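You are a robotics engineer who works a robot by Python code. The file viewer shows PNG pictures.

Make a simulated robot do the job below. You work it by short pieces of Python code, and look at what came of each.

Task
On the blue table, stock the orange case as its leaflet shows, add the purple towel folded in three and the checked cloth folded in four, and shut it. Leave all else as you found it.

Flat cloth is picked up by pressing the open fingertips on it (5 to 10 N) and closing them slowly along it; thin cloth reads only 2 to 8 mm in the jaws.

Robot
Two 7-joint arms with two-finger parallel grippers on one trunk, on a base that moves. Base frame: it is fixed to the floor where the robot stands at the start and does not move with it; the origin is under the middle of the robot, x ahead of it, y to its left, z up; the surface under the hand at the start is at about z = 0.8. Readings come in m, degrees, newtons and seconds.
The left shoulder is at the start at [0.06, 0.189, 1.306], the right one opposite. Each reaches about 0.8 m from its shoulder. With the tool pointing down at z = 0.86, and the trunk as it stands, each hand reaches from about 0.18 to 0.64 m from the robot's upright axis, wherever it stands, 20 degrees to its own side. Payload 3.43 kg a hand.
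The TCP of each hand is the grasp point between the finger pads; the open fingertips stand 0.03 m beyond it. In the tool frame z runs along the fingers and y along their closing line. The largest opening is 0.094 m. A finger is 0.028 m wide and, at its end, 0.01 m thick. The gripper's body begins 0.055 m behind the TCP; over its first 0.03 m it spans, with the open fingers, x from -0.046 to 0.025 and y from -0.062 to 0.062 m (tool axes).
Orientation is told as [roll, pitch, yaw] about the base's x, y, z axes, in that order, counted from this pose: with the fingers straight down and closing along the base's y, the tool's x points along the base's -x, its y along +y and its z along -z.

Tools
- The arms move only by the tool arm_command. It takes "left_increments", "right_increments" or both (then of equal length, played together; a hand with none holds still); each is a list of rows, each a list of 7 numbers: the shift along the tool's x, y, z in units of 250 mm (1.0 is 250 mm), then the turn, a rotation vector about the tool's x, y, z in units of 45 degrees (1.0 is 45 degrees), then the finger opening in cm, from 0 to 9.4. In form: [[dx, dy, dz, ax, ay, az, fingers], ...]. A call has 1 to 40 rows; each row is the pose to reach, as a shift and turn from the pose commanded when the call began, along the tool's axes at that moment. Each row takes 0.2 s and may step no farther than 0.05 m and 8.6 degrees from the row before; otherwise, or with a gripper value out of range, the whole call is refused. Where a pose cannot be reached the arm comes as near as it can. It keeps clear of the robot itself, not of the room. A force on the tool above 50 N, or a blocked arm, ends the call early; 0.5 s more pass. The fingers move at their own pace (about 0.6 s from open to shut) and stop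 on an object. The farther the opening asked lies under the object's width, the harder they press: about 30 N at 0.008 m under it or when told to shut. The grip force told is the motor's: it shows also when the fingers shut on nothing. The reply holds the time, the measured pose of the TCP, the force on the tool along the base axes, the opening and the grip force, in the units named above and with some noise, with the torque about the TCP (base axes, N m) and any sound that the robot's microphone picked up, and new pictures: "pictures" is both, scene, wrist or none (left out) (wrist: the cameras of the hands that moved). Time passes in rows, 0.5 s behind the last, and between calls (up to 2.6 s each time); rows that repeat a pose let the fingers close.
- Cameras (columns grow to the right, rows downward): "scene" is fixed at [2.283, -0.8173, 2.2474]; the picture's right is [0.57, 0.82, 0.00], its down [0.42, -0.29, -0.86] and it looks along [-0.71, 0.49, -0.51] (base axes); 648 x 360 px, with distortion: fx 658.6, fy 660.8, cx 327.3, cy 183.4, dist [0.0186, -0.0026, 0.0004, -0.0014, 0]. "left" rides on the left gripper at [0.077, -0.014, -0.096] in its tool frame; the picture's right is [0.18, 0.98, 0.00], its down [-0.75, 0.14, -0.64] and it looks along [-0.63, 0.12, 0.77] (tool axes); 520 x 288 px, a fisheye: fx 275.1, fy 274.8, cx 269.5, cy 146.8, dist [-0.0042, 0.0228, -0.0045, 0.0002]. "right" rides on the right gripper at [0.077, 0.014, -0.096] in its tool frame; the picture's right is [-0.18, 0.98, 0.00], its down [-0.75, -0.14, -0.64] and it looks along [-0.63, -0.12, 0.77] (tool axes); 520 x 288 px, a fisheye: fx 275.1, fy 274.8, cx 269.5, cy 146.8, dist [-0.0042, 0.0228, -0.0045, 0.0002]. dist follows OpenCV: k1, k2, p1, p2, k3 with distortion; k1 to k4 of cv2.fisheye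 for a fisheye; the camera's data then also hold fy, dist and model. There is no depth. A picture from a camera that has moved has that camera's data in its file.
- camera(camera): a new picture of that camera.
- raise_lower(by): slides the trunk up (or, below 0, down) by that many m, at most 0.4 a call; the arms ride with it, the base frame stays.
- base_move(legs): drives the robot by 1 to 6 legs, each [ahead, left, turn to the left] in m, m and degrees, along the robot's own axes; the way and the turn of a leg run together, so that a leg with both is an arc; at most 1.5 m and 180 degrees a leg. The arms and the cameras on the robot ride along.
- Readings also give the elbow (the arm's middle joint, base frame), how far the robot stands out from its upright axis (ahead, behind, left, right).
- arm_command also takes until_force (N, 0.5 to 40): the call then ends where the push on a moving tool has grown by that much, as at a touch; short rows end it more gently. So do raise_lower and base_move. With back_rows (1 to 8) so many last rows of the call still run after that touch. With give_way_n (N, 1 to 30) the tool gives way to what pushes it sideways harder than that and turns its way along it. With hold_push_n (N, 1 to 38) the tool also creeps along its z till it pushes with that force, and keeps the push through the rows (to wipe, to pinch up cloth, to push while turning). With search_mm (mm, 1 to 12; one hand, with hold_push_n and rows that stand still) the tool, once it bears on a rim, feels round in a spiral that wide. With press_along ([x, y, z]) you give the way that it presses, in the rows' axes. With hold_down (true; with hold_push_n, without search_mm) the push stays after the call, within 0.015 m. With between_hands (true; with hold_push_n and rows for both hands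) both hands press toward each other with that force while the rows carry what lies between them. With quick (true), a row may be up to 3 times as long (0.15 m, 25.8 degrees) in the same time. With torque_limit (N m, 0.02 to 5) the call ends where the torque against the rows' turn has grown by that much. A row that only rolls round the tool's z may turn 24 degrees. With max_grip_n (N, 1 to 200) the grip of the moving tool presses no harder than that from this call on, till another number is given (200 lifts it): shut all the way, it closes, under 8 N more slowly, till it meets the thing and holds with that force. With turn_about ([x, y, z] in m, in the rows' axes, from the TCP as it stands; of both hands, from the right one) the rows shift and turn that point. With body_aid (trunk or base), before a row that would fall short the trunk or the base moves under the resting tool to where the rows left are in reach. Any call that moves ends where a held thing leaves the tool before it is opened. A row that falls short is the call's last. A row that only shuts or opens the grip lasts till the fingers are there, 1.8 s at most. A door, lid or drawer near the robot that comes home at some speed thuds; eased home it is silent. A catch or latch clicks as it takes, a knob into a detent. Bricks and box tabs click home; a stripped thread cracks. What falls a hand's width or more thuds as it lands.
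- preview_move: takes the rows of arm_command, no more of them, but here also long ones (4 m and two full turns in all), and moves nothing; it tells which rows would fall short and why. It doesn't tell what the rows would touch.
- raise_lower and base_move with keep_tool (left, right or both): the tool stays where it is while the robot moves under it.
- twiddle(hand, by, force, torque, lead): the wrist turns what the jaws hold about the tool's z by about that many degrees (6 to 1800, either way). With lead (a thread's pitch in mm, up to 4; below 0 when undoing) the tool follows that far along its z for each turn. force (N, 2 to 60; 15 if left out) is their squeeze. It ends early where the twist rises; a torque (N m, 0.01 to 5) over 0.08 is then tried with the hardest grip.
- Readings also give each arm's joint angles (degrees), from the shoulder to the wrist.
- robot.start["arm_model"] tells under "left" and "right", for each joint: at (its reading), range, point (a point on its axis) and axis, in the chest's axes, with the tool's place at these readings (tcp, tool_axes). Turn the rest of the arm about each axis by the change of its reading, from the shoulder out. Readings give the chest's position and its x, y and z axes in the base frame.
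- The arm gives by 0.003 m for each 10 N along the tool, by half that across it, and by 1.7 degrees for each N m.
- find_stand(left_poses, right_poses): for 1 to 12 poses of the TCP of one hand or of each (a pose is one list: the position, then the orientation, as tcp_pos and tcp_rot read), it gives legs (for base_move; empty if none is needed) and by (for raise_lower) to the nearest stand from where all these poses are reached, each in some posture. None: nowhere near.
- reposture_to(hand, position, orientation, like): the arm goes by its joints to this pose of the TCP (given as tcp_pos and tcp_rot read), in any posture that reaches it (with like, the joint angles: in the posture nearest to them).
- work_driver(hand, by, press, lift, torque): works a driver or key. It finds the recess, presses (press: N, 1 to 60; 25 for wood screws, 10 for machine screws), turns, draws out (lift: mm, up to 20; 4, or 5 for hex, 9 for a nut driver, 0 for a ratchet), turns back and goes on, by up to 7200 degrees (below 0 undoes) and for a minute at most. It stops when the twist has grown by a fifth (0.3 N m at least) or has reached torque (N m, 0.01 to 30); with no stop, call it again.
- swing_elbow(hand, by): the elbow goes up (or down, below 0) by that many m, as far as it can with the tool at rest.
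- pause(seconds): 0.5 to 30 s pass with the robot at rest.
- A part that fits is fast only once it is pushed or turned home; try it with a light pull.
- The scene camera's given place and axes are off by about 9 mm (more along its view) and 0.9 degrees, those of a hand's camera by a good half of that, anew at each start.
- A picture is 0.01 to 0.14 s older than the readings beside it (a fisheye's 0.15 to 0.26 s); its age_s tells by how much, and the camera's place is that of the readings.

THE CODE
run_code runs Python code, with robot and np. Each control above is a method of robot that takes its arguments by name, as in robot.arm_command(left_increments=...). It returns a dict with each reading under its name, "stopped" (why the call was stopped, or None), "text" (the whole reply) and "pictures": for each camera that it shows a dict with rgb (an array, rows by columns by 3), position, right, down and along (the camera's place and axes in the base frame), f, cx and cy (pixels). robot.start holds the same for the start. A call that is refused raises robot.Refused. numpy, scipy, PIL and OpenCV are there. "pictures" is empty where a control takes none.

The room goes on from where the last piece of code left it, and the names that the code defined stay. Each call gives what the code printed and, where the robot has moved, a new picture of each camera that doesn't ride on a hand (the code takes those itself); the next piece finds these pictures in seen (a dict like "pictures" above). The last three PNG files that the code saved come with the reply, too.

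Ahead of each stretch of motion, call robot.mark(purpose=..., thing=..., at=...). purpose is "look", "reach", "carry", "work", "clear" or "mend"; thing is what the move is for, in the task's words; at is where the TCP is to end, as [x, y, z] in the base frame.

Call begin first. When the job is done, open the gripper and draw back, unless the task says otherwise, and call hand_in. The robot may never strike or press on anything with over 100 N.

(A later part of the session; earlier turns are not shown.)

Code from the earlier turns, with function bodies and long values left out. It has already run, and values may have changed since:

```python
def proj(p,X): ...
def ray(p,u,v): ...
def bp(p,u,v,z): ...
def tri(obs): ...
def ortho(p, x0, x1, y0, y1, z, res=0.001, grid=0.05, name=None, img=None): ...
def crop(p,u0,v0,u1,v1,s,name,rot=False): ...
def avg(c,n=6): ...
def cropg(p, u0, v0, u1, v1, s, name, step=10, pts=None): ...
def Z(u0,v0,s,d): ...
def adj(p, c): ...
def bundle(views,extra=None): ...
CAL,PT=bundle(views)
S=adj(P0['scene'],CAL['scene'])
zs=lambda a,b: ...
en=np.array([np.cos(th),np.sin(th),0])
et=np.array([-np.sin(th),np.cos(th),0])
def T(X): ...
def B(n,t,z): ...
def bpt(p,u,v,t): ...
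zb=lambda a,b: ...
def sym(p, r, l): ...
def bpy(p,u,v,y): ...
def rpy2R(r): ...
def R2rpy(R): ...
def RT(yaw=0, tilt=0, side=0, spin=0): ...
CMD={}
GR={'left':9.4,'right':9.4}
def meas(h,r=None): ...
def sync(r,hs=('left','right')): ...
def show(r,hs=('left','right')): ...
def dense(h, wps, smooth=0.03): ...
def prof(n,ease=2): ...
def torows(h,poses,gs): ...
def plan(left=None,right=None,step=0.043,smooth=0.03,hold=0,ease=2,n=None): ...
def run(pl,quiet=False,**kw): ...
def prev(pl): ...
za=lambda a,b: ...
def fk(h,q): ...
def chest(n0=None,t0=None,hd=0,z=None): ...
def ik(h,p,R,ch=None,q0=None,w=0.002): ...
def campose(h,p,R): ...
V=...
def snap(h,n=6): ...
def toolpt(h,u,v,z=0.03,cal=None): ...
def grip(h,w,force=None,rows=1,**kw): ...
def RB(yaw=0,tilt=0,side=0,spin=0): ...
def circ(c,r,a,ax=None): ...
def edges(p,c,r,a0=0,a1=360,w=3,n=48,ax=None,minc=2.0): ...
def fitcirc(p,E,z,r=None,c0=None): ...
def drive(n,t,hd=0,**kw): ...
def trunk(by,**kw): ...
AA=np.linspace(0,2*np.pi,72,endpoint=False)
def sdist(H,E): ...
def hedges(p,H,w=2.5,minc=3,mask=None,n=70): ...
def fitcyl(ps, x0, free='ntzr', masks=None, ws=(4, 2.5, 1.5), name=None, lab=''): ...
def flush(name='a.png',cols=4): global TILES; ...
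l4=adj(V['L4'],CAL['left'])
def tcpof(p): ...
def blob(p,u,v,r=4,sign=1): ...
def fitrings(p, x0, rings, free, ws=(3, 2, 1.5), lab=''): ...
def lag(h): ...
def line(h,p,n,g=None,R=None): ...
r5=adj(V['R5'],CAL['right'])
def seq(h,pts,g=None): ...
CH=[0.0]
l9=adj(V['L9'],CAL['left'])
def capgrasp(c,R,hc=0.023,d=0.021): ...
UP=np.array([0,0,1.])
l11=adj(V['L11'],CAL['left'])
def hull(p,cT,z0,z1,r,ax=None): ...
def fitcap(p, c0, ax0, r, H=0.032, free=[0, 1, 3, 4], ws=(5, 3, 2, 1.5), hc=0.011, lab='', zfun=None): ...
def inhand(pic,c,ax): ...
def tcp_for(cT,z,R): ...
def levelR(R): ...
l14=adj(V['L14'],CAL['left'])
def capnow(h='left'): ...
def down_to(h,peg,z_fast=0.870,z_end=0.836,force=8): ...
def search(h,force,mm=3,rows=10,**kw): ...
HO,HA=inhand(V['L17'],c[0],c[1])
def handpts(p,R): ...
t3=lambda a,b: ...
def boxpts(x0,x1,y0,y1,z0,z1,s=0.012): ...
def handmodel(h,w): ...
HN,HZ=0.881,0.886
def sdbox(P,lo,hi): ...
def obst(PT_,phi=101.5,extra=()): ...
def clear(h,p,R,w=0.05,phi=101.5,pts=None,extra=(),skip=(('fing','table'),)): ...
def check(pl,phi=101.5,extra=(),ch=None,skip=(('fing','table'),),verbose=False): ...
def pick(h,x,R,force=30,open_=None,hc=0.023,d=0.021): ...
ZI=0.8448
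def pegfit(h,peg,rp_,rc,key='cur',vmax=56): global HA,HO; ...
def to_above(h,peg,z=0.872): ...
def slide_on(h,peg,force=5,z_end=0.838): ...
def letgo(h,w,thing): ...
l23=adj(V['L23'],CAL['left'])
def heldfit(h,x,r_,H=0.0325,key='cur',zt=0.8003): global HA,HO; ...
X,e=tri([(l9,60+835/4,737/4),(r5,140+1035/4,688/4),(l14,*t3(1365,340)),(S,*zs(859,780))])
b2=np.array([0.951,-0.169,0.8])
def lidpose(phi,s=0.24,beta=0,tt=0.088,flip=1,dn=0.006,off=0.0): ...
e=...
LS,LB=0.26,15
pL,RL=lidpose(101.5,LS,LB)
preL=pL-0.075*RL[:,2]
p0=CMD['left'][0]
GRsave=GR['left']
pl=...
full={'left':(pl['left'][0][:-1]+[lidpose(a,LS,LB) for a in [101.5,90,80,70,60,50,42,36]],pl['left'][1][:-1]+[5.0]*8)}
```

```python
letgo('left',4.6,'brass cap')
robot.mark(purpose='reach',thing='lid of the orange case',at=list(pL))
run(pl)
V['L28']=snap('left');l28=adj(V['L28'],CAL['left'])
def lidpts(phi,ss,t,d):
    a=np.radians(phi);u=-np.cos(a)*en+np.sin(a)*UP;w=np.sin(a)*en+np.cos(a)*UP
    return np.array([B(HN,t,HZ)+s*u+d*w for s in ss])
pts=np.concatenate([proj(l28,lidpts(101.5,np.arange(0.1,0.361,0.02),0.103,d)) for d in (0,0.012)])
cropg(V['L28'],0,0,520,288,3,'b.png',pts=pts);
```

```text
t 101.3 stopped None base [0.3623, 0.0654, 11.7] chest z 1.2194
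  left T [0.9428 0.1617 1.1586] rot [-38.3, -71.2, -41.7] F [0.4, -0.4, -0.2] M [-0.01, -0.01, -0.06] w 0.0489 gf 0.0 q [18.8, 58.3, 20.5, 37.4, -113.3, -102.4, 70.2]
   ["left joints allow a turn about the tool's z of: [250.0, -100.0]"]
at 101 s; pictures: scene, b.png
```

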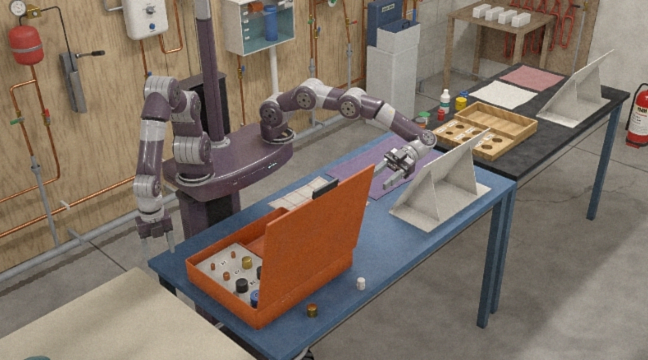

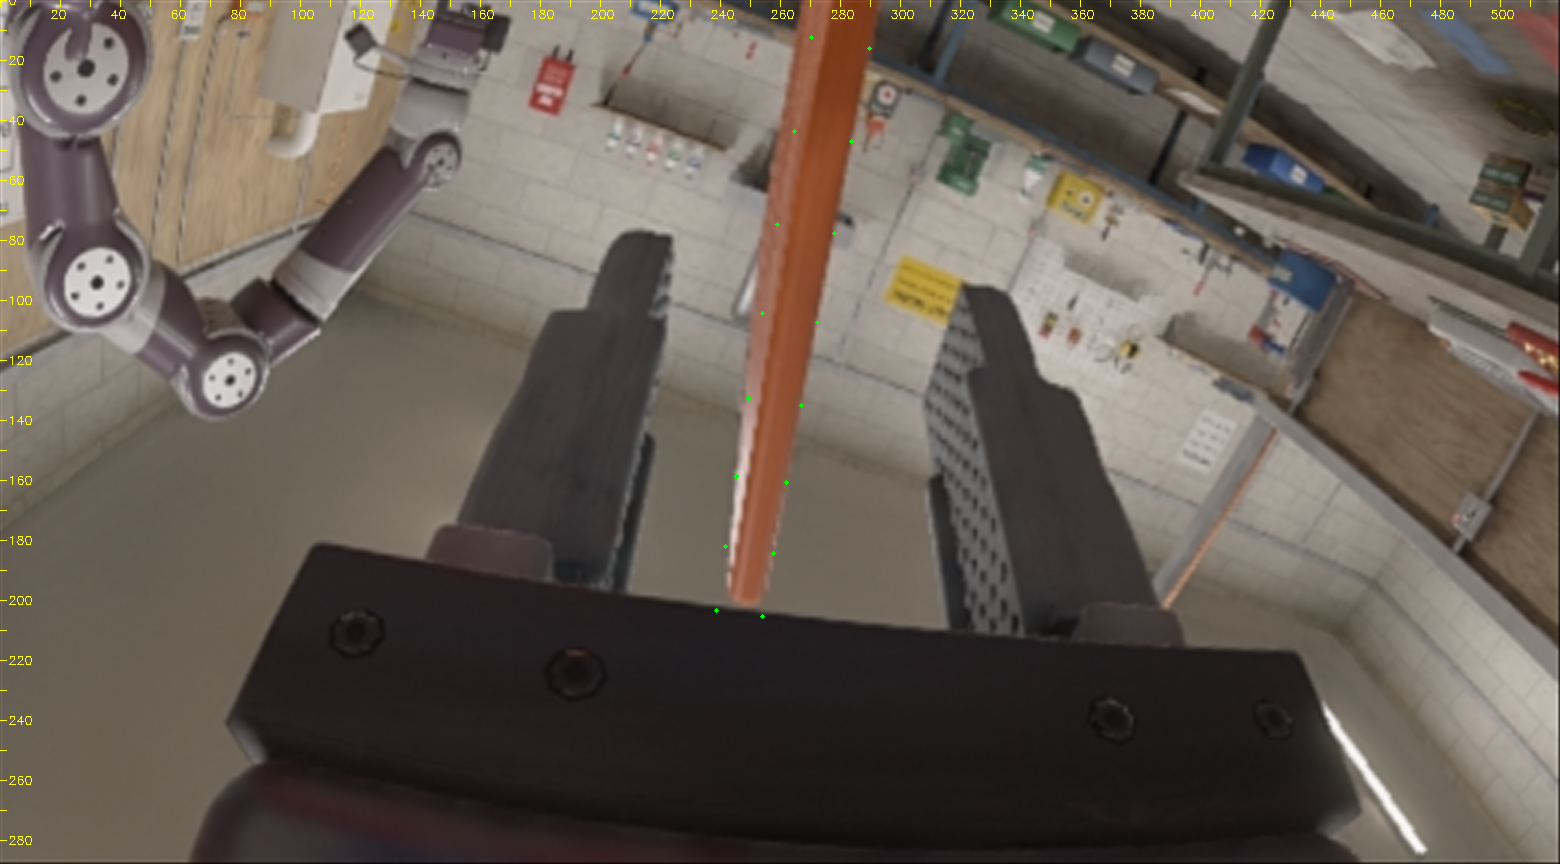

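```python
pr,Rr=meas('right')
g=[pr+Rr@np.array([x,0.014,z]) for x in np.arange(0,0.121,0.02) for z in np.arange(-0.14,-0.059,0.02)]
cropg(V['L28'],100,0,180,50,16,'a.png',step=5,pts=proj(l28,np.array(g+[pr+Rr@np.array([0.077,0.014,-0.096])])));
print(proj(l28,pr+Rr@np.array([0.077,0.014,-0.096])),proj(l28,pr+Rr@np.array([0.12,0.014,-0.06])))
```

```text
[[120.4104   9.1384]] [[109.3456  -7.0069]]
at 101 s; pictures: a.png
```

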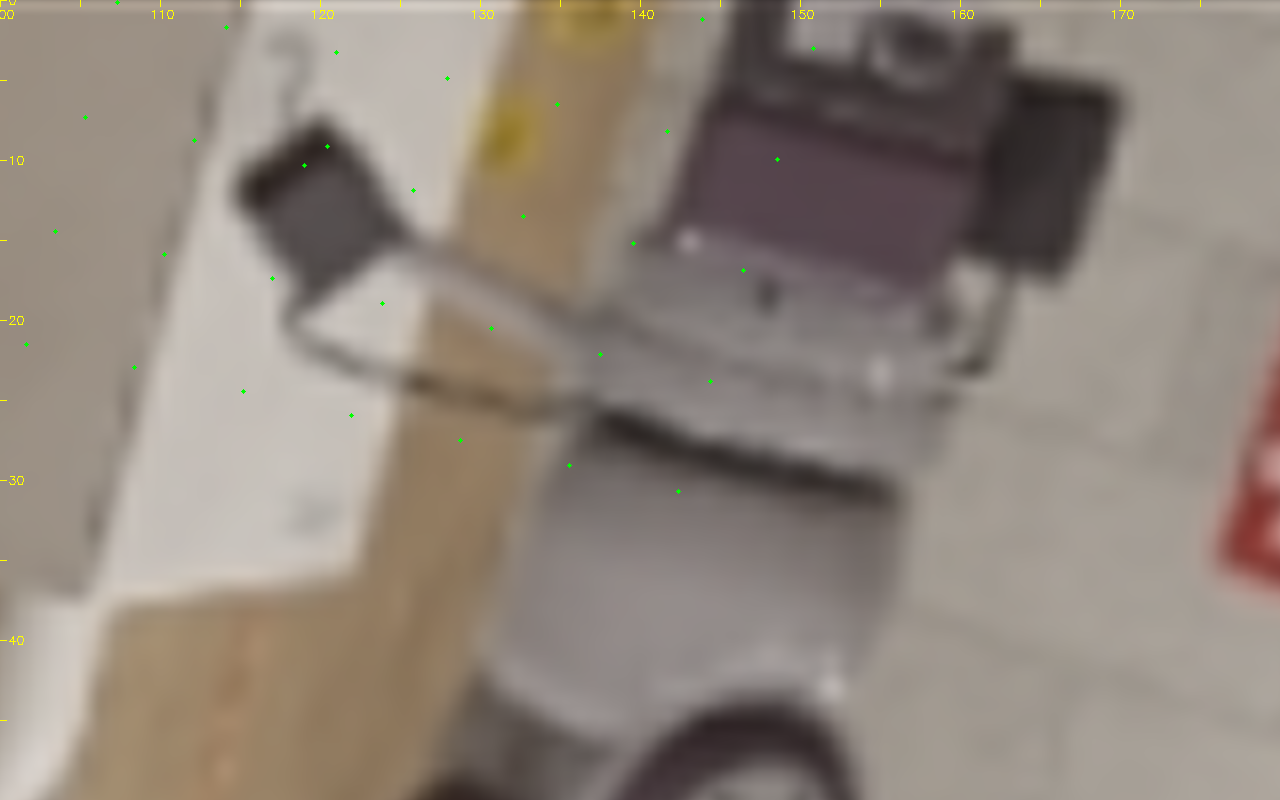

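```python
_hm=handmodel
def handmodel(h,w):
    P=_hm(h,w);cy=-0.014 if h=='left' else 0.014
    P['cam']=boxpts(0.025,0.092,cy-0.017,cy+0.017,-0.126,-0.09);return P
pL,RL=lidpose(101.3,LS,LB)
pl=plan(left=[(pL,RL,3.6)],step=0.03)
run(pl)
r=grip('left',0,force=7)
V['L29']=snap('left');cropg(V['L29'],0,0,520,288,3,'b.png');
```

```text
t 102.8 stopped None base [0.3623, 0.0654, 11.7] chest z 1.2194
  left T [0.9388 0.0882 1.1396] rot [-37.5, -71.2, -42.5] F [0.3, -0.8, 0.2] M [0.05, -0.02, -0.03] w 0.0354 gf 0.0 q [11.4, 52.1, 26.8, 44.6, -110.3, -93.6, 65.5]
   ["left joints allow a turn about the tool's z of: [250.0, -110.0]"]
t 104.8 stopped None base [0.3623, 0.0653, 11.7] chest z 1.2193
  left T [0.9375 0.0879 1.1402] rot [-37.4, -71.1, -42.6] F [-1.6, -1.8, 2.8] M [0.09, -0.05, -0.05] w 0.0146 gf 9.2 q [11.4, 51.9, 26.9, 44.8, -110.5, -93.5, 65.6]
   ["left joints allow a turn about the tool's z of: [250.0, -110.0]"]
at 105 s; pictures: scene, b.png
```

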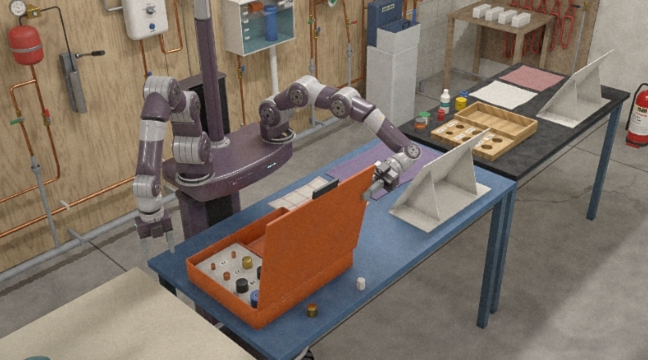

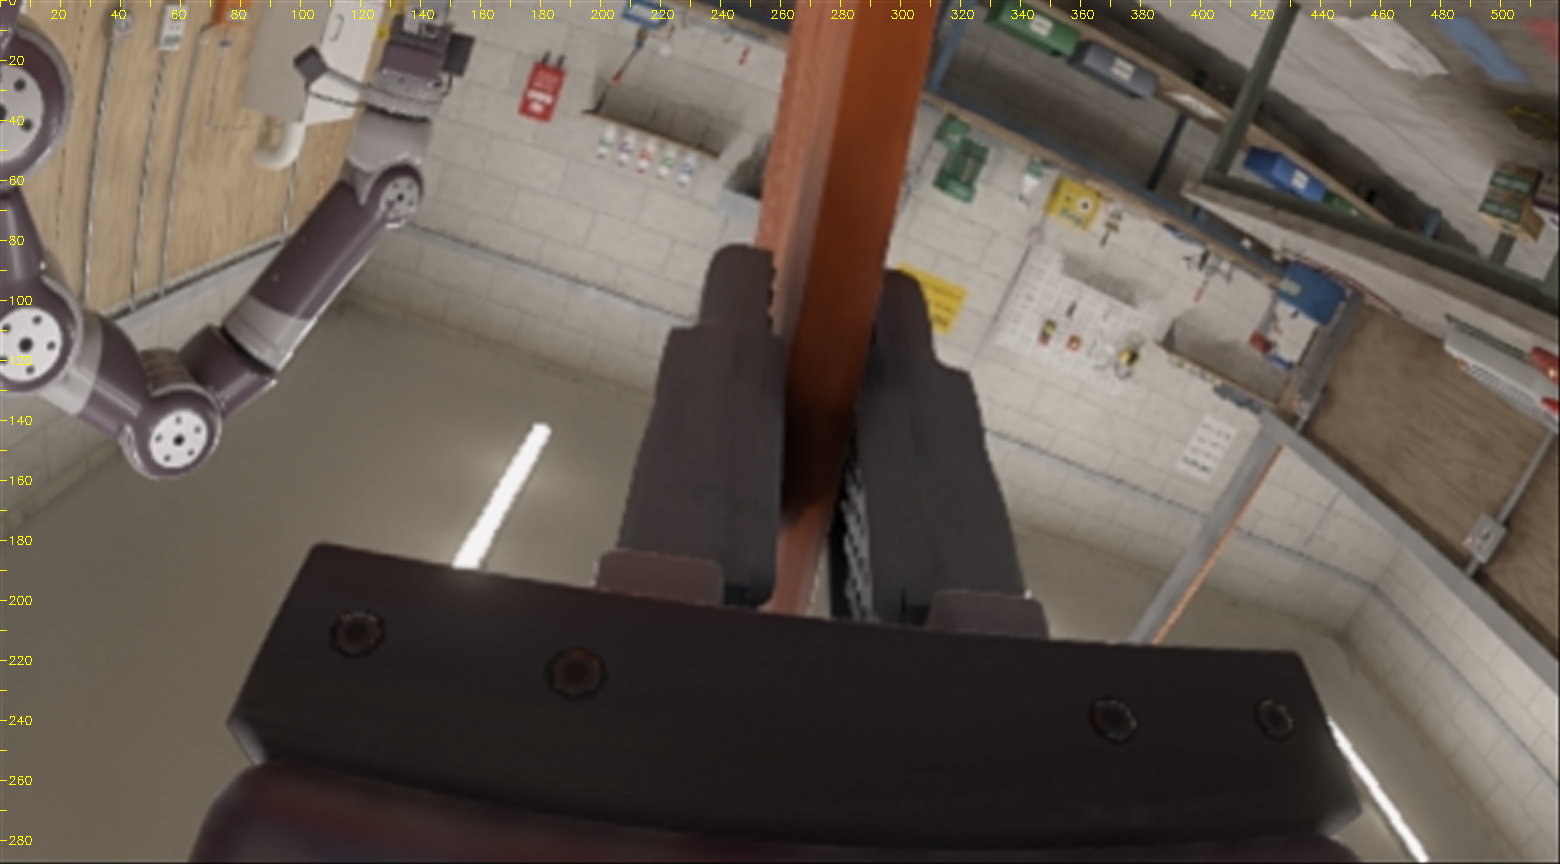

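```python
def arc(a0,a1,dmax=5.5,g=0,s=None,beta=None):
    n=1
    while np.diff(np.r_[0,prof(n)]).max()*abs(a1-a0)>dmax:n+=1
    A=a0+(a1-a0)*prof(n)
    return {'left':([lidpose(a,s or LS,LB if beta is None else beta) for a in A],[g]*n)},A
robot.mark(purpose='work',thing='lid of the orange case',at=list(lidpose(36,LS,LB)[0]))
pl,A=arc(101.3,80);r=run(pl)
S29=snap('scene');cropg(S29,150,110,450,360,4,'a.png');
```

```text
t 106.5 stopped None base [0.3623, 0.0653, 11.7] chest z 1.2194
  left T [0.8416 0.0878 1.144 ] rot [34.5, -71.9, -111.6] F [0.3, -1.6, 5.5] M [0.0, 0.01, -0.21] w 0.0146 gf 8.4 q [14.6, 22.6, 48.3, 70.0, -108.6, -85.9, 27.6]
   ["left joints allow a turn about the tool's z of: [220.0, -150.0]"]
at 106 s; pictures: scene, a.png
```

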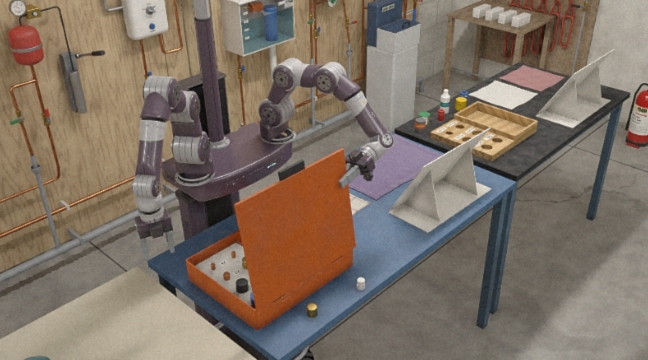

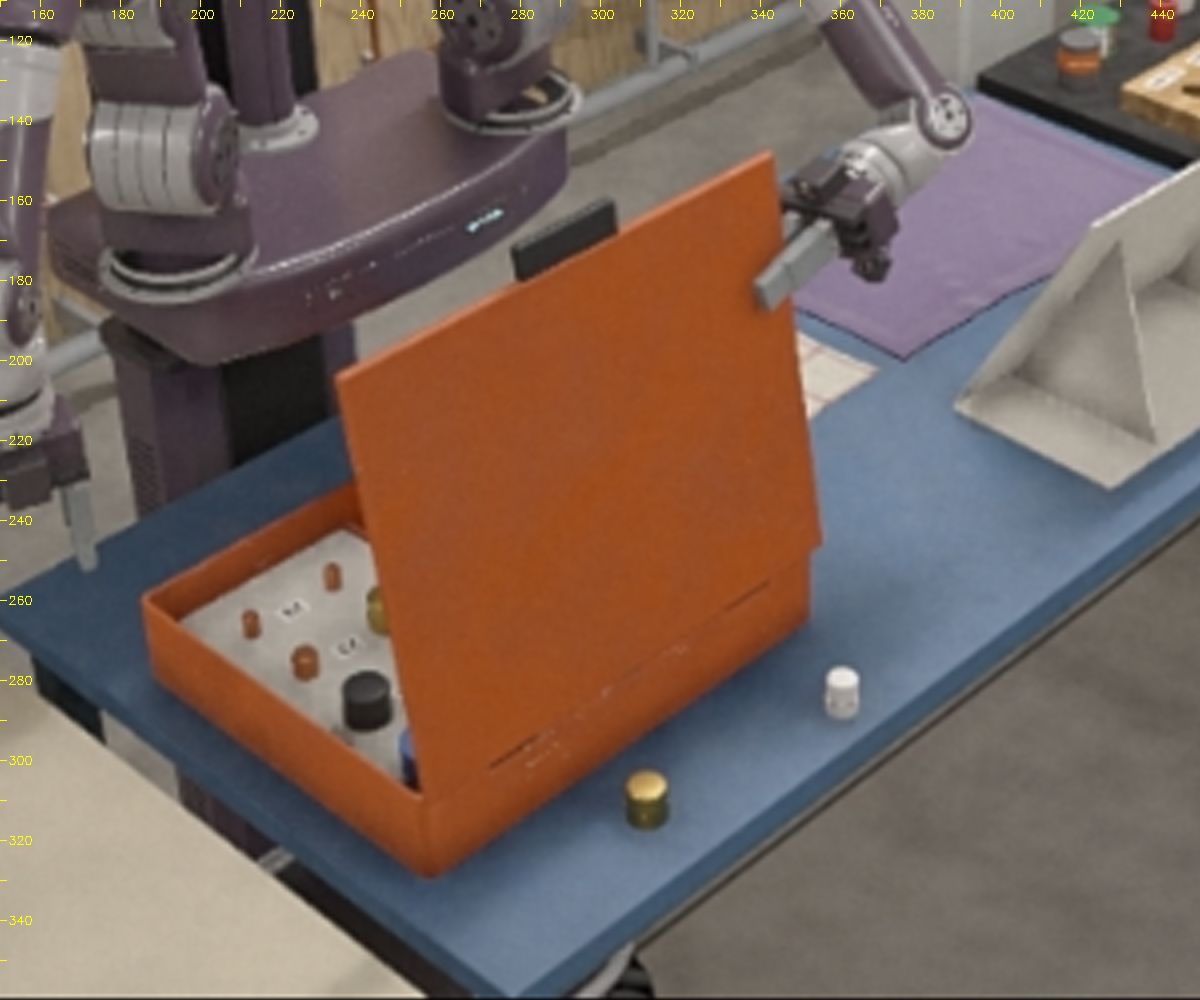

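```python
pl,A=arc(80,36)
pl={'left':([lidpose(a,LS+0.0015*min(1,(80-a)/25),LB) for a in A],pl['left'][1])}
r=run(pl)
S30=snap('scene');cropg(S30,150,110,450,360,4,'a.png',pts=proj(adj(S30,CAL['scene']),np.concatenate([lidpts(36,[0,0.18,0.355],t,0.012) for t in(-0.338,0.103)]+[lidpts(36,[0.385],t,0.012) for t in(-0.17,-0.07)])));
Rg=RT(0,-3);pg=capgrasp(b2,Rg,0.024);pre=pg+0.06*UP
pl=plan(right=[(B(0.80,-0.44,1.06),RT(-12,4)),(B(0.91,-0.32,1.0),RT(-5,6)),(pre+B(0,-0.02,0.03),RT(0,1)),(pre,RT(0,-1.5),5.2)],smooth=0.04,hold=1)
check(pl,phi=36,verbose=True);r=prev(pl)
```

```text
t 109.0 stopped None base [0.3623, 0.0654, 11.7] chest z 1.2188
  left T [0.6726 0.0887 1.0442] rot [79.5, -34.3, -150.1] F [-1.3, -0.5, -0.4] M [0.23, 0.01, -0.1] w 0.0146 gf 8.9 q [27.6, 5.8, 84.0, 86.0, -106.0, -82.5, -51.2]
   ["left joints allow a turn about the tool's z of: [120.0, -240.0]"]
   right 0 [ 0.6336 -0.477   1.0785] 0.0 [ 54.  11.  27. 105.   0.  37. -34.] [(0.087, 'fing-lid'), (0.089, 'body-lid'), (0.105, 'cam-lid')]
   right 1 [ 0.6609 -0.4709  1.0755] 0.0 [ 50.  13.  27. 102.   1.  37. -32.] [(0.081, 'fing-lid'), (0.09, 'body-lid'), (0.093, 'cam-lid')]
   right 2 [ 0.7017 -0.4618  1.0709] 0.0 [ 44.  17.  26.  98.   1.  37. -29.] [(0.075, 'fing-lid'), (0.086, 'cam-lid'), (0.095, 'body-lid')]
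   right 3 [ 0.7426 -0.4528  1.0664] 0.0 [ 40.  21.  25.  94.   2.  38. -26.] [(0.075, 'fing-lid'), (0.093, 'cam-lid'), (0.104, 'body-lid')]
   right 4 [ 0.7823 -0.4422  1.0611] 0.0 [ 35.  26.  23.  88.   2.  40. -24.] [(0.077, 'fing-lid'), (0.101, 'cam-lid'), (0.114, 'body-lid')]
   right 5 [ 0.8154 -0.4221  1.051 ] 0.0 [ 31.  29.  22.  85.   2.  39. -21.] [(0.071, 'fing-lid'), (0.102, 'cam-lid'), (0.117, 'body-lid')]
   right 6 [ 0.8425 -0.3936  1.0368] 0.0 [ 26.  32.  22.  82.   2.  38. -18.] [(0.063, 'fing-lid'), (0.099, 'cam-lid'), (0.116, 'body-lid')]
   right 7 [ 0.8692 -0.3645  1.0222] 0.0 [ 21.  36.  22.  79.   2.  38. -15.] [(0.065, 'fing-lid'), (0.099, 'cam-lid'), (0.105, 'fing-case')]
   right 8 [ 0.8952 -0.335   1.0075] 0.0 [ 17.  40.  21.  75.   2.  38. -12.] [(0.068, 'fing-lid'), (0.092, 'fing-case'), (0.101, 'cam-lid')]
   right 9 [ 0.9146 -0.3025  0.9913] 0.0 [12. 45. 20. 72.  1. 38. -9.] [(0.062, 'fing-lid'), (0.079, 'fing-case'), (0.1, 'cam-lid')]
   right 10 [ 0.9271 -0.2667  0.9735] 0.0 [ 8. 49. 19. 68.  0. 40. -5.] [(0.055, 'fing-lid'), (0.069, 'fing-case'), (0.096, 'cam-lid')]
   right 11 [ 0.9388 -0.2304  0.9555] 0.0 [ 4. 54. 18. 64.  0. 42. -2.] [(0.05, 'fing-lid'), (0.064, 'fing-case'), (0.091, 'cam-lid')]
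   right 12 [ 0.9485 -0.1964  0.9347] 0.0 [-0. 60. 15. 58. -0. 45.  1.] [(0.051, 'fing-lid'), (0.062, 'fing-case'), (0.084, 'cam-lid')]
   right 13 [ 0.9521 -0.1768  0.9166] 0.0 [-2. 65. 14. 54. -0. 48.  2.] [(0.051, 'fing-lid'), (0.062, 'fing-case'), (0.074, 'cam-lid')]
   right 14 [ 0.9521 -0.169   0.905 ] 0.0 [-3. 68. 13. 52.  0. 49.  3.] [(0.05, 'fing-lid'), (0.059, 'fing-case'), (0.067, 'cam-lid')]
   right 15 [ 0.9521 -0.169   0.905 ] 0.0 [-3. 68. 13. 52.  0. 49.  3.] [(0.05, 'fing-lid'), (0.059, 'fing-case'), (0.067, 'cam-lid')]
right clearance [(0.05, 'fing-lid', 11), (0.05, 'fing-lid', 14), (0.05, 'fing-lid', 15), (0.051, 'fing-lid', 12)]
16 rows: every row is in reach
at 109 s; pictures: scene, a.png
```

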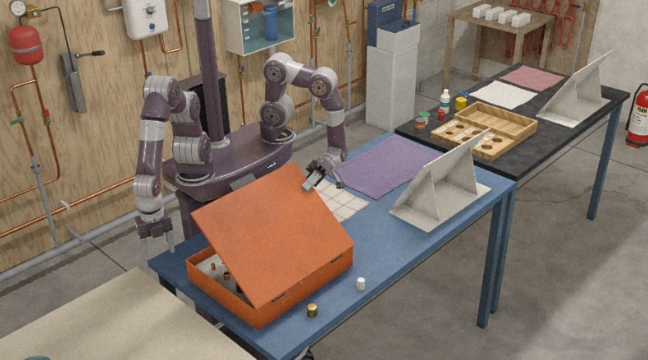

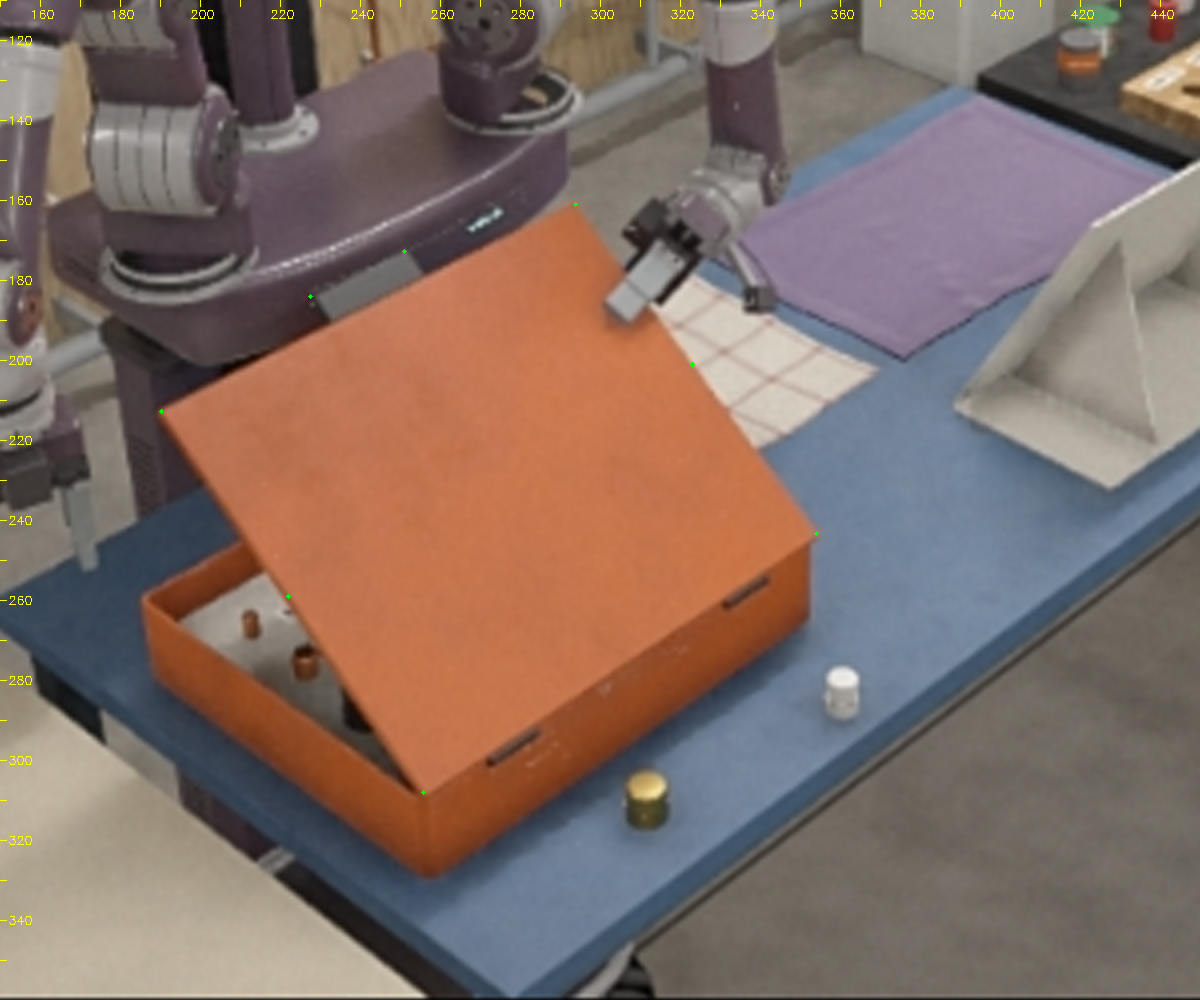

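```python
robot.mark(purpose='reach',thing='brass cap',at=list(pg))
r=run(pl);show(r,['left']);print(T(r['right_elbow']))
V['R31']=snap('right');r31=adj(V['R31'],CAL['right']);cropg(V['R31'],0,0,520,288,3,'b.png')
c=fitcap(r31,B(b2[0],b2[1],0.8),UP,0.0162,0.031,free=[0,1],lab='b2',ws=(10,6,3,2))
c2=fitcap(r31,c[0],UP,0.0162,0.031,free=[0,1,2],lab='b2 z',ws=(3,2))
flush()
```

```text
t 113.0 stopped None base [0.3623, 0.0654, 11.7] chest z 1.2187
  right T [ 0.954  -0.1699  0.906 ] rot [0.0, 1.0, 11.6] F [-0.8, 0.2, 0.3] M [-0.03, -0.13, 0.01] w 0.051 gf 0.0 q [-2.8, 67.3, 13.8, 51.7, 0.0, 48.2, 2.9]
   ["right joints allow a turn about the tool's z of: [170.0, -170.0]"]
t 113.0 stopped None base [0.3623, 0.0654, 11.7] chest z 1.2187
  left T [0.6728 0.0886 1.0443] rot [79.3, -34.4, -150.0] F [-2.9, -2.4, 0.7] M [0.24, -0.04, 0.02] w 0.0146 gf 8.1 q [27.5, 5.5, 84.1, 86.3, -105.9, -82.3, -51.2]
   ["right joints allow a turn about the tool's z of: [170.0, -170.0]"]
[ 0.7346 -0.1808  1.27  ]
b2 bottom [ 0.9505 -0.1718  0.8   ] axis(deg n,t) [0. 0.] H 0.0310 r 0.0162 med 0.19 [40, 40, 6, 5]
b2 z bottom [ 0.9504 -0.1718  0.8003] axis(deg n,t) [0. 0.] H 0.0310 r 0.0162 med 0.18 [40, 40, 6, 5]
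at 113 s; pictures: scene, b.png, a.png
```

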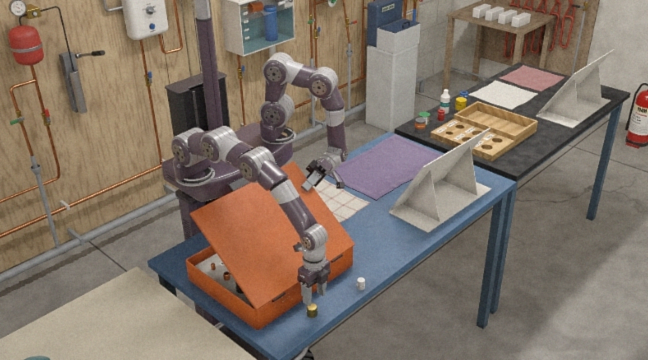

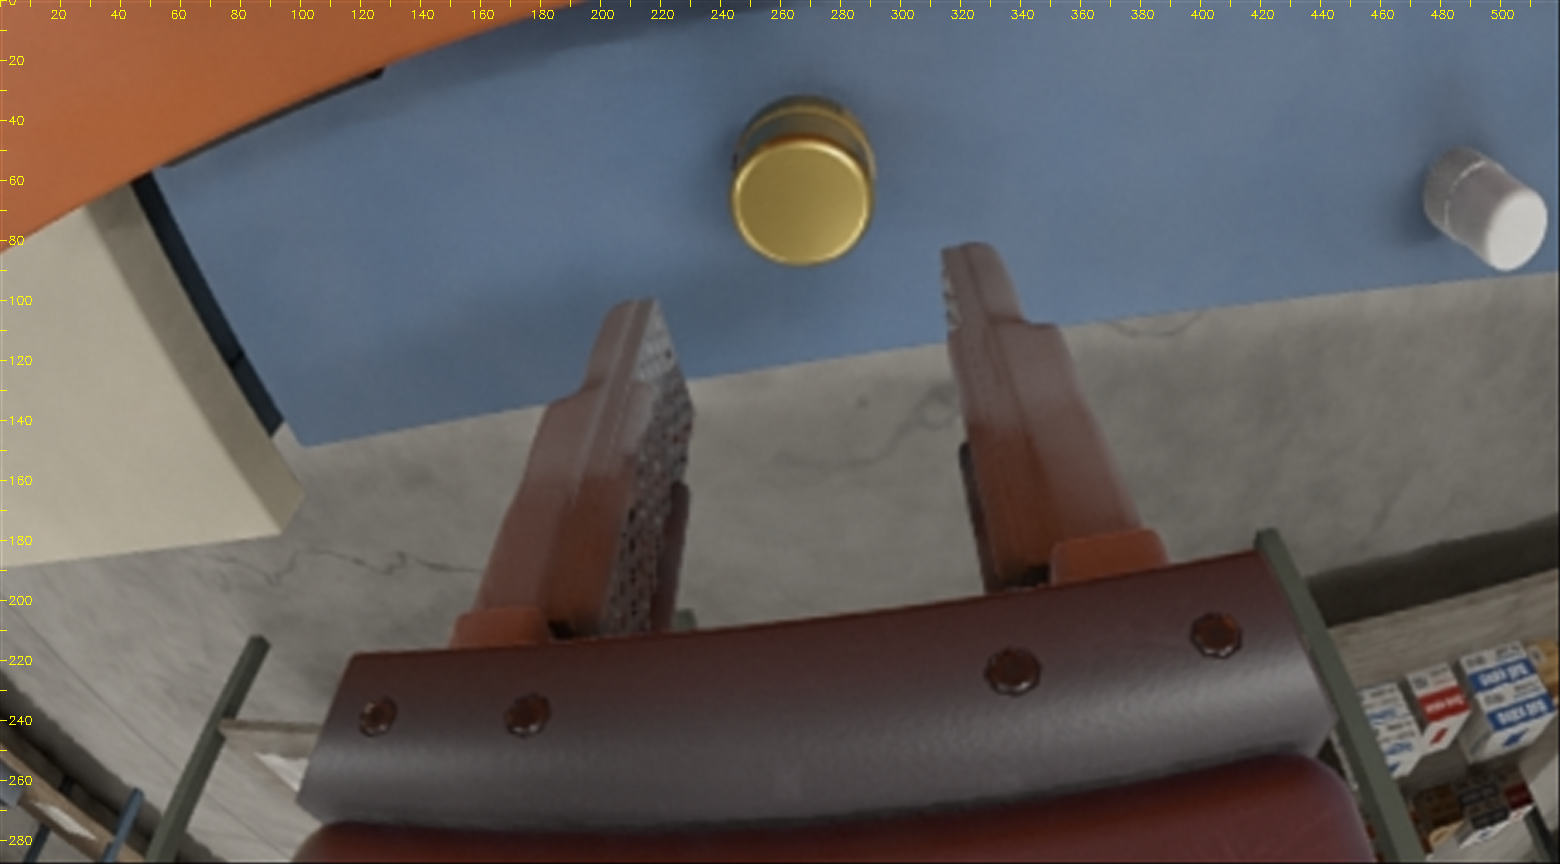

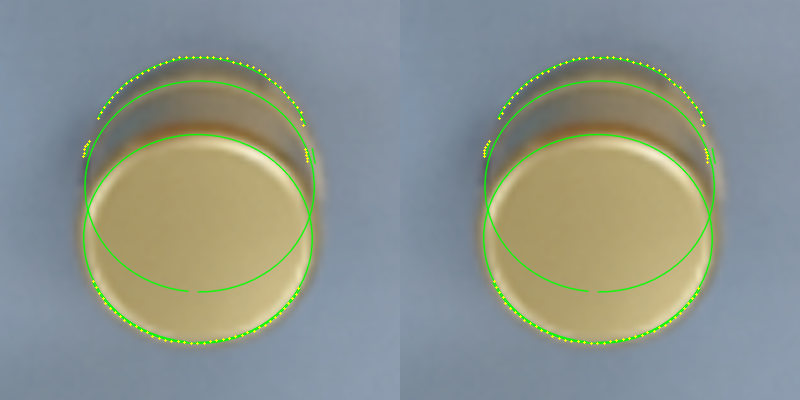

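```python
b2=np.array([0.9505,-0.1718,0.8]);Rg=RT(0,-2.5);pg=capgrasp(b2+[0,0.0012,0],Rg,0.024);e=lag('right')
pl=plan(right=[(pg+e+0.02*UP,Rg,5.0),(pg+e,Rg,5.0)],step=0.028,smooth=0.01)
check(pl,phi=36);r=prev(pl);assert 'every row' in r['text']
r=run(pl);print(T(r['right_elbow']))
r=grip('right',0,force=30);show(r,['left'])
c,c2=heldfit('right',b2,0.0162,H=0.031,key='R32');flush()
```

```text
right clearance [(0.019, 'cam-lid', 3), (0.027, 'cam-lid', 2), (0.043, 'cam-lid', 1), (0.049, 'fing-lid', 0)]
4 rows: every row is in reach
t 114.4 stopped None base [0.3623, 0.0654, 11.7] chest z 1.2187
  right T [ 0.9512 -0.1706  0.845 ] rot [0.0, 2.1, 11.6] F [-0.5, 0.0, 0.5] M [0.0, -0.08, 0.0] w 0.051 gf 0.0 q [-2.8, 78.4, 11.9, 44.0, 0.1, 47.7, 2.8]
   ["right joints allow a turn about the tool's z of: [170.0, -170.0]"]
[ 0.7405 -0.1814  1.215 ]
t 114.9 stopped None base [0.3623, 0.0654, 11.7] chest z 1.2187
  right T [ 0.9523 -0.171   0.8449] rot [0.0, 2.2, 11.6] F [-0.7, 0.3, 0.4] M [-0.04, -0.08, 0.0] w 0.0335 gf 30.2 q [-2.7, 78.8, 11.6, 43.6, 0.1, 48.1, 2.8]
   ["right joints allow a turn about the tool's z of: [170.0, -170.0]"]
t 114.9 stopped None base [0.3623, 0.0654, 11.7] chest z 1.2187
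  left T [0.6728 0.0886 1.0443] rot [79.4, -34.4, -150.0] F [-2.9, -2.4, 0.7] M [0.23, -0.07, 0.01] w 0.0146 gf 8.2 q [27.5, 5.5, 84.1, 86.3, -105.9, -82.3, -51.2]
   ["right joints allow a turn about the tool's z of: [170.0, -170.0]"]
on table bottom [ 0.9502 -0.1729  0.8003] axis(deg n,t) [0. 0.] H 0.0311 r 0.0162 med 0.19 [40, 40, 6, 2]
z free bottom [ 0.9501 -0.1729  0.8004] axis(deg n,t) [0. 0.] H 0.0310 r 0.0162 med 0.18 [40, 40, 6, 2]
in hand [ 0.0006 -0.0016  0.0448] [ 0.0374 -0.0009 -0.9993]
at 115 s; pictures: scene, a.png
```

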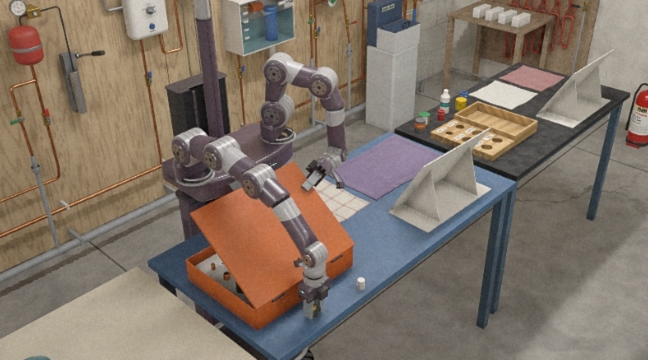

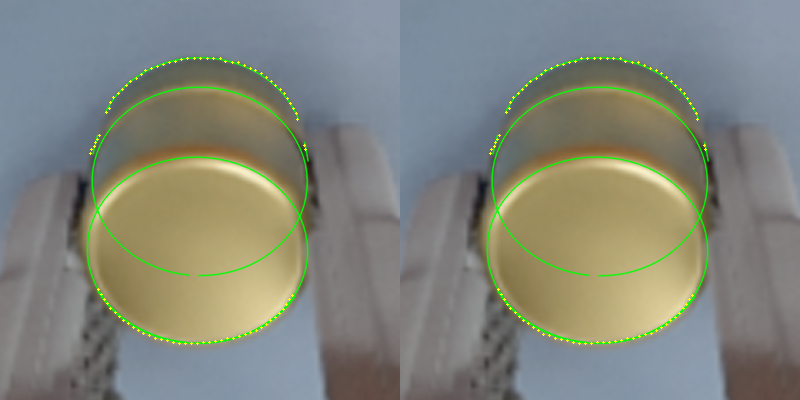

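```python
HO_R,HA_R=HO.copy(),HA.copy()
peg=np.array([0.660,-0.279]);Rp=levelR(RT(0,-2))
robot.mark(purpose='carry',thing='brass cap',at=list(tcp_for(peg,ZI,Rp)))
p0=CMD['right'][0]
pl=plan(right=[(p0+B(0,-0.005,0.06),RT(0,-1)),(B(0.915,-0.32,0.99),RT(-5,5)),(B(0.81,-0.44,1.04),RT(-5,3)),(B(0.67,-0.45,1.02),Rp)],smooth=0.04)
check(pl,phi=36);r=prev(pl);assert 'every row' in r['text']
r=run(pl);print(T(r['right_elbow']))
q,e,pts=ik('right',*meas('right'));print([clear('right',*meas('right'),0.034,a,pts)[0] for a in [36,45,55,65,75,90,101]])
robot.mark(purpose='work',thing='lid of the orange case',at=list(pL))
pl,A=arc(36,101.0)
pl={'left':([lidpose(a,LS+0.0015*min(1,(101-a)/25),LB) for a in A],pl['left'][1])}
r=run(pl)
V['L33']=snap('left');cropg(V['L33'],0,0,520,288,2,'b.png');
```

```text
right clearance [(0.029, 'cam-lid', 0), (0.04, 'fing-lid', 3), (0.043, 'fing-lid', 2), (0.043, 'fing-lid', 4)]
15 rows: every row is in reach
t 118.5 stopped None base [0.3623, 0.0654, 11.7] chest z 1.2186
  right T [ 0.6696 -0.4503  1.019 ] rot [0.0, 1.5, 11.4] F [-0.4, 0.2, -0.7] M [-0.02, -0.08, 0.0] w 0.0335 gf 30.3 q [45.7, 17.8, 32.6, 100.8, -2.1, 29.9, -43.6]
   ["right joints allow a turn about the tool's z of: [210.0, -130.0]"]
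[ 0.5618 -0.3352  1.4449]
[(0.06, 'body-lid'), (0.06, 'body-lid'), (0.062, 'body-lid'), (0.073, 'wrist-lid'), (0.108, 'wrist-lid'), (0.135, 'fing-case'), (0.135, 'fing-case')]
t 121.7 stopped None base [0.3623, 0.0654, 11.7] chest z 1.2187
  left T [0.9376 0.0878 1.14  ] rot [-37.4, -71.2, -42.5] F [1.6, -2.5, -0.5] M [0.19, 0.04, -0.16] w 0.0146 gf 8.5 q [11.5, 51.7, 26.2, 46.3, -110.3, -93.3, 64.9]
   ["left joints allow a turn about the tool's z of: [250.0, -110.0]"]
at 122 s; pictures: scene, b.png
```

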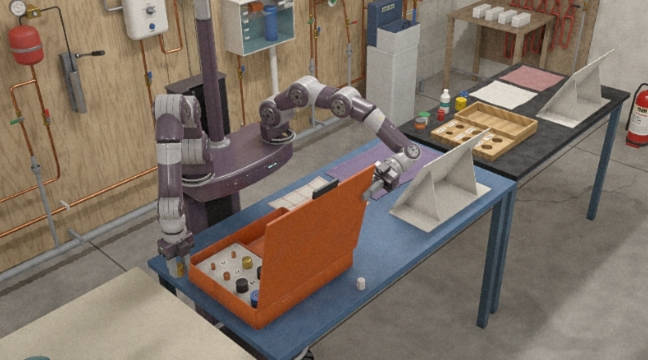

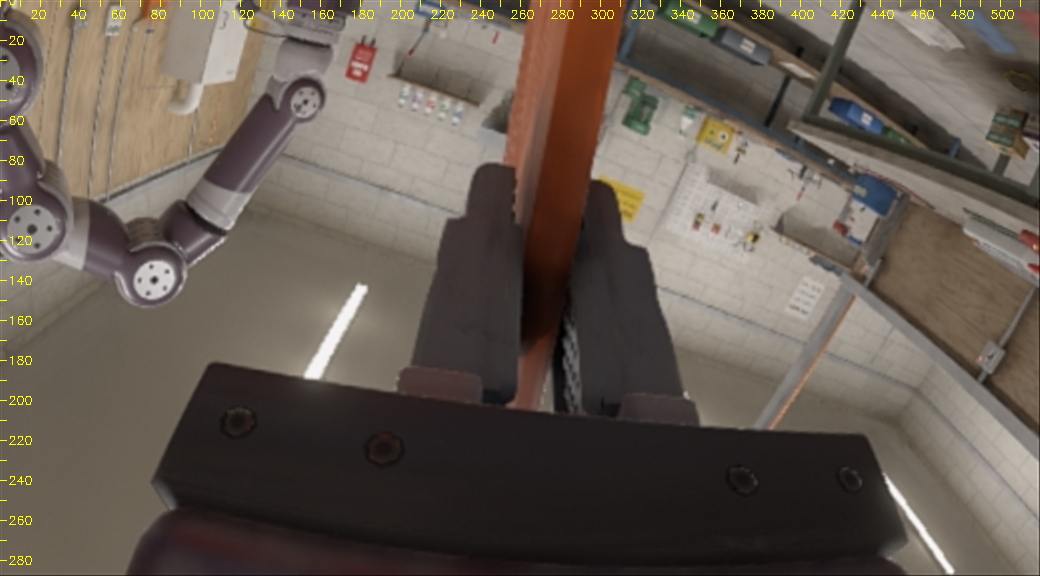

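```python
CH[0]='cap'
w2=fitcyl([r31],[0.973,0.034,0.8,0.832,0.0127],'nt',lab='w2 r31',ws=(8,5,3,2));fitcyl([l4],w2,'ntzr',lab='w2 l4');fitcyl([l11],w2,'nt',lab='w2 l11');fitcyl([l23],w2,'nt',lab='w2 l23');TILES=[]
w2=np.array([0.973,0.034,0.8])
for zc in [1.2187,1.18]:
  ch=chest(0.368,-0.009,0,zc)
  for yaw in [-75,-82,-90]:
    for tilt in [36,42,48]:
        R=RT(yaw,tilt);p=capgrasp(w2,R,0.022,0.019);q,e,pts=ik('left',p,R,ch,q0=[0,80,20,30,-135,-65,45])
        q2,e2,pts2=ik('left',p-0.06*R[:,2],R,ch,q0=q)
        print(zc,yaw,tilt,round(e,1),round(e2,1),q.round(0),clear('left',p,R,0.044,pts=pts),clear('left',p-0.06*R[:,2],R,0.044,pts=pts2)[0])
```

```text
w2 r31 [0.9787 0.0317 0.8    0.832  0.0127] dia 0.0254 med 0.22 [69]
w2 l4 [0.9804 0.0256 0.8    0.8225 0.0128] dia 0.0256 med 0.14 [65]
w2 l11 [0.9778 0.0304 0.8    0.832  0.0127] dia 0.0254 med 0.18 [60]
w2 l23 [0.9736 0.035  0.8    0.832  0.0127] dia 0.0254 med 0.12 [69]
1.2187 -75 36 0.0 0.0 [  -2.   80.   23.   35. -127.  -45.   67.] [(0.005, 'body-lid'), (0.007, 'wrist-lid'), (0.014, 'fore-lid')] (-0.005, 'body-lid')
1.2187 -75 42 0.0 0.0 [  -0.   82.   24.   32. -120.  -48.   60.] [(0.005, 'body-lid'), (0.015, 'wrist-lid'), (0.024, 'body-case')] (-0.001, 'body-lid')
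1.2187 -75 48 0.0 0.0 [   2.   85.   24.   30. -114.  -52.   55.] [(0.005, 'body-lid'), (0.018, 'wrist-lid'), (0.024, 'body-case')] (0.001, 'body-lid')
1.2187 -82 36 0.0 0.0 [  -2.   86.   17.   30. -132.  -52.   68.] [(0.013, 'body-lid'), (0.016, 'wrist-lid'), (0.017, 'fore-lid')] (0.002, 'body-lid')
1.2187 -82 42 0.0 0.0 [   0.   89.   16.   27. -126.  -55.   63.] [(0.013, 'body-lid'), (0.025, 'wrist-lid'), (0.034, 'body-case')] (0.007, 'body-lid')
1.2187 -82 48 0.0 0.0 [   2.   94.   13.   25. -121.  -60.   59.] [(0.012, 'body-lid'), (0.027, 'cam-table'), (0.029, 'wrist-lid')] (0.011, 'body-lid')
1.2187 -90 36 0.0 0.0 [  -1.   98.    5.   22. -138.  -62.   69.] [(0.019, 'body-lid'), (0.019, 'fore-lid'), (0.028, 'wrist-lid')] (0.013, 'body-lid')
1.2187 -90 42 0.0 0.0 [   0.  107.   -5.   20. -133.  -67.   67.] [(0.02, 'body-lid'), (0.035, 'fore-lid'), (0.037, 'wrist-lid')] (0.018, 'body-lid')
1.2187 -90 48 4.3 0.0 [   2.  114.  -12.   20. -128.  -70.   64.] [(0.022, 'body-lid'), (0.027, 'cam-table'), (0.04, 'fing-lid')] (0.024, 'body-lid')
1.18 -75 36 0.0 0.0 [  -2.   71.   26.   40. -127.  -45.   67.] [(0.005, 'body-lid'), (0.007, 'wrist-lid'), (0.014, 'fore-lid')] (-0.005, 'body-lid')
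1.18 -75 42 0.0 0.0 [  -0.   72.   28.   38. -119.  -48.   60.] [(0.005, 'body-lid'), (0.015, 'wrist-lid'), (0.024, 'body-case')] (-0.001, 'body-lid')
1.18 -75 48 0.0 0.0 [   2.   75.   29.   36. -113.  -52.   54.] [(0.005, 'body-lid'), (0.018, 'wrist-lid'), (0.024, 'body-case')] (0.001, 'body-lid')
1.18 -82 36 0.0 0.0 [  -2.   76.   21.   35. -132.  -51.   67.] [(0.013, 'body-lid'), (0.016, 'wrist-lid'), (0.017, 'fore-lid')] (0.002, 'body-lid')
1.18 -82 42 0.0 0.0 [   0.   79.   22.   33. -126.  -55.   61.] [(0.013, 'body-lid'), (0.025, 'wrist-lid'), (0.034, 'body-case')] (0.007, 'body-lid')
1.18 -82 48 0.0 0.0 [   2.   82.   21.   31. -120.  -59.   57.] [(0.012, 'body-lid'), (0.027, 'cam-table'), (0.029, 'wrist-lid')] (0.011, 'body-lid')
1.18 -90 36 0.0 0.0 [  -1.   84.   14.   29. -137.  -60.   67.] [(0.019, 'body-lid'), (0.019, 'fore-lid'), (0.028, 'wrist-lid')] (0.013, 'body-lid')
1.18 -90 42 0.0 0.0 [   0.   88.   12.   26. -132.  -64.   63.] [(0.02, 'body-lid'), (0.035, 'fore-lid'), (0.037, 'wrist-lid')] (0.018, 'body-lid')
1.18 -90 48 0.0 0.0 [   2.   95.    8.   23. -127.  -69.   61.] [(0.022, 'body-lid'), (0.027, 'cam-table'), (0.04, 'fing-lid')] (0.024, 'body-lid')
at 122 s; pictures: none, as the robot has not moved
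```

```python
w2=np.array([0.976,0.033,0.8]);Rw=RT(-86,42);pgw=capgrasp(w2,Rw,0.022,0.019);prew=pgw+B(-0.004,0.06,0.025)
robot.mark(purpose='clear',thing='lid of the orange case',at=list(preL))
r=run(seq('left',[CMD['left'][0]],3.8))
HO,HA=HO_R,HA_R
ph=tcp_for(peg,0.93,Rp)
pl=plan(left=[(CMD['left'][0]-0.075*RL[:,2],None),(B(0.955,0.175,1.0),RT(-86,58)),(B(0.968,0.15,0.89),Rw,4.4),(prew,Rw,4.4)],right=[(B(0.662,-0.33,1.0),Rp),(ph,Rp)],smooth=0.035,hold=1)
check(pl);r=prev(pl)
```

```text
t 122.2 stopped None base [0.3623, 0.0654, 11.7] chest z 1.2187
  left T [0.9374 0.0888 1.1401] rot [-37.5, -71.2, -42.4] F [0.3, -1.1, 0.3] M [0.08, -0.01, -0.03] w 0.0377 gf 0.0 q [11.5, 51.7, 26.1, 46.3, -110.4, -93.4, 65.0]
   ["left joints allow a turn about the tool's z of: [250.0, -110.0]"]
left clearance [(0.011, 'fing-lid', 0), (0.011, 'fing-lid', 1), (0.024, 'fing-lid', 2), (0.025, 'body-lid', 11)]
right clearance [(0.067, 'fing-case', 10), (0.067, 'fing-case', 11), (0.067, 'fing-case', 12), (0.068, 'fing-case', 9)]
13 rows: every row is in reach
at 122 s; pictures: scene
```

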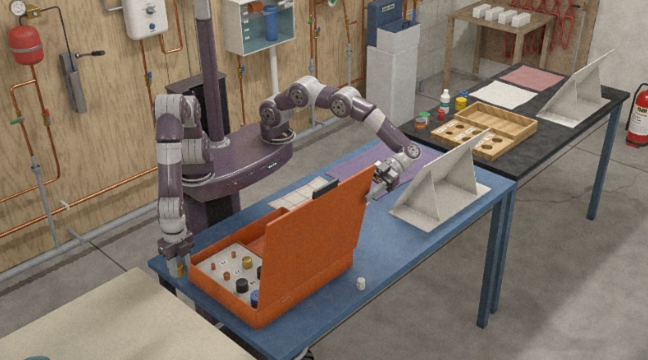

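```python
robot.mark(purpose='carry',thing='brass cap (left hand reaches for the white cap)',at=list(tcp_for(peg,ZI,Rp)))
run(pl)
V['L34']=snap('left');l34=adj(V['L34'],CAL['left']);cropg(V['L34'],0,0,520,288,3,'c.png')
CH[0]='cap'
x=fitcyl([l34],[w2[0],w2[1],0.8,0.832,0.0127],'ntzr',lab='w2',ws=(8,5,3,2));w2f=x
fitcyl([l34,r31,l4],x,'ntzr',lab='w2 3',ws=(4,3,2))
def pegfit(h,peg,rp_,rc,key='cur',H=0.031,zi=None):
    zi=zi or ZI
    V[key]=snap(h);q=adj(V[key],CAL[h]);CH[0]=0.0015
    p,R=tcpof(V[key]);c=fitcap(q,p+R@HO,R@HA,rc,H,free=[0,1,5],lab='held');print(inhand(V[key],c[0],c[1])[0],HO)
    vm=proj(q,circ(c[0],rc+0.001,AA))[:,1].min()
    x=fitcyl([q],[*peg,zi,zi+0.0207,rp_],'nt',lab='peg',ws=(9,6,3,2),masks=[lambda u,v:v<vm-3])
    x2=fitcyl([q],x,'ntr',lab='peg r',masks=[lambda u,v:v<vm-3])
    print('cap now',capnow(h));flush();cropg(V[key],0,0,520,288,3,'b.png');return x2
x=pegfit('right',peg,0.0105,0.0162,'R34',zi=0.8438)
```

```text
t 125.8 stopped None base [0.3623, 0.0654, 11.7] chest z 1.2178
  left T [0.9711 0.1067 0.8613] rot [-0.2, -42.0, -74.2] F [0.4, -0.7, 0.2] M [0.08, 0.01, -0.02] w 0.0437 gf 0.1 q [6.7, 86.3, 17.7, 24.6, -131.9, -64.0, 60.4]
  right T [ 0.6633 -0.2776  0.9738] rot [0.1, 1.5, 11.4] F [-0.3, -0.1, -0.4] M [0.01, -0.07, 0.0] w 0.0335 gf 30.3 q [18.7, 10.1, 43.3, 117.5, -2.0, 10.4, -16.3]
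   ["left joints allow a turn about the tool's z of: [240.0, -110.0]", "right joints allow a turn about the tool's z of: [190.0, -240.0]"]
w2 [0.9727 0.0279 0.8    0.8326 0.0131] dia 0.0261 med 0.29 [70]
w2 3 [0.9728 0.0281 0.8    0.8327 0.0128] dia 0.0257 med 0.34 [70, 28, 16]
held bottom [ 0.6616 -0.2792  0.9292] axis(deg n,t) [-0.7 -0.1] H 0.0318 r 0.0162 med 0.18 [38, 37, 6, 4]
[ 0.0006 -0.0015  0.0448] [ 0.0006 -0.0016  0.0448]
peg [ 0.6608 -0.2769  0.8438  0.8645  0.0105] dia 0.0210 med 0.19 [55]
peg r [ 0.6608 -0.2769  0.8438  0.8645  0.0105] dia 0.0210 med 0.18 [53]
cap now [ 0.6616 -0.2791  0.9291]
at 126 s; pictures: scene, c.png, a.png, b.png
```

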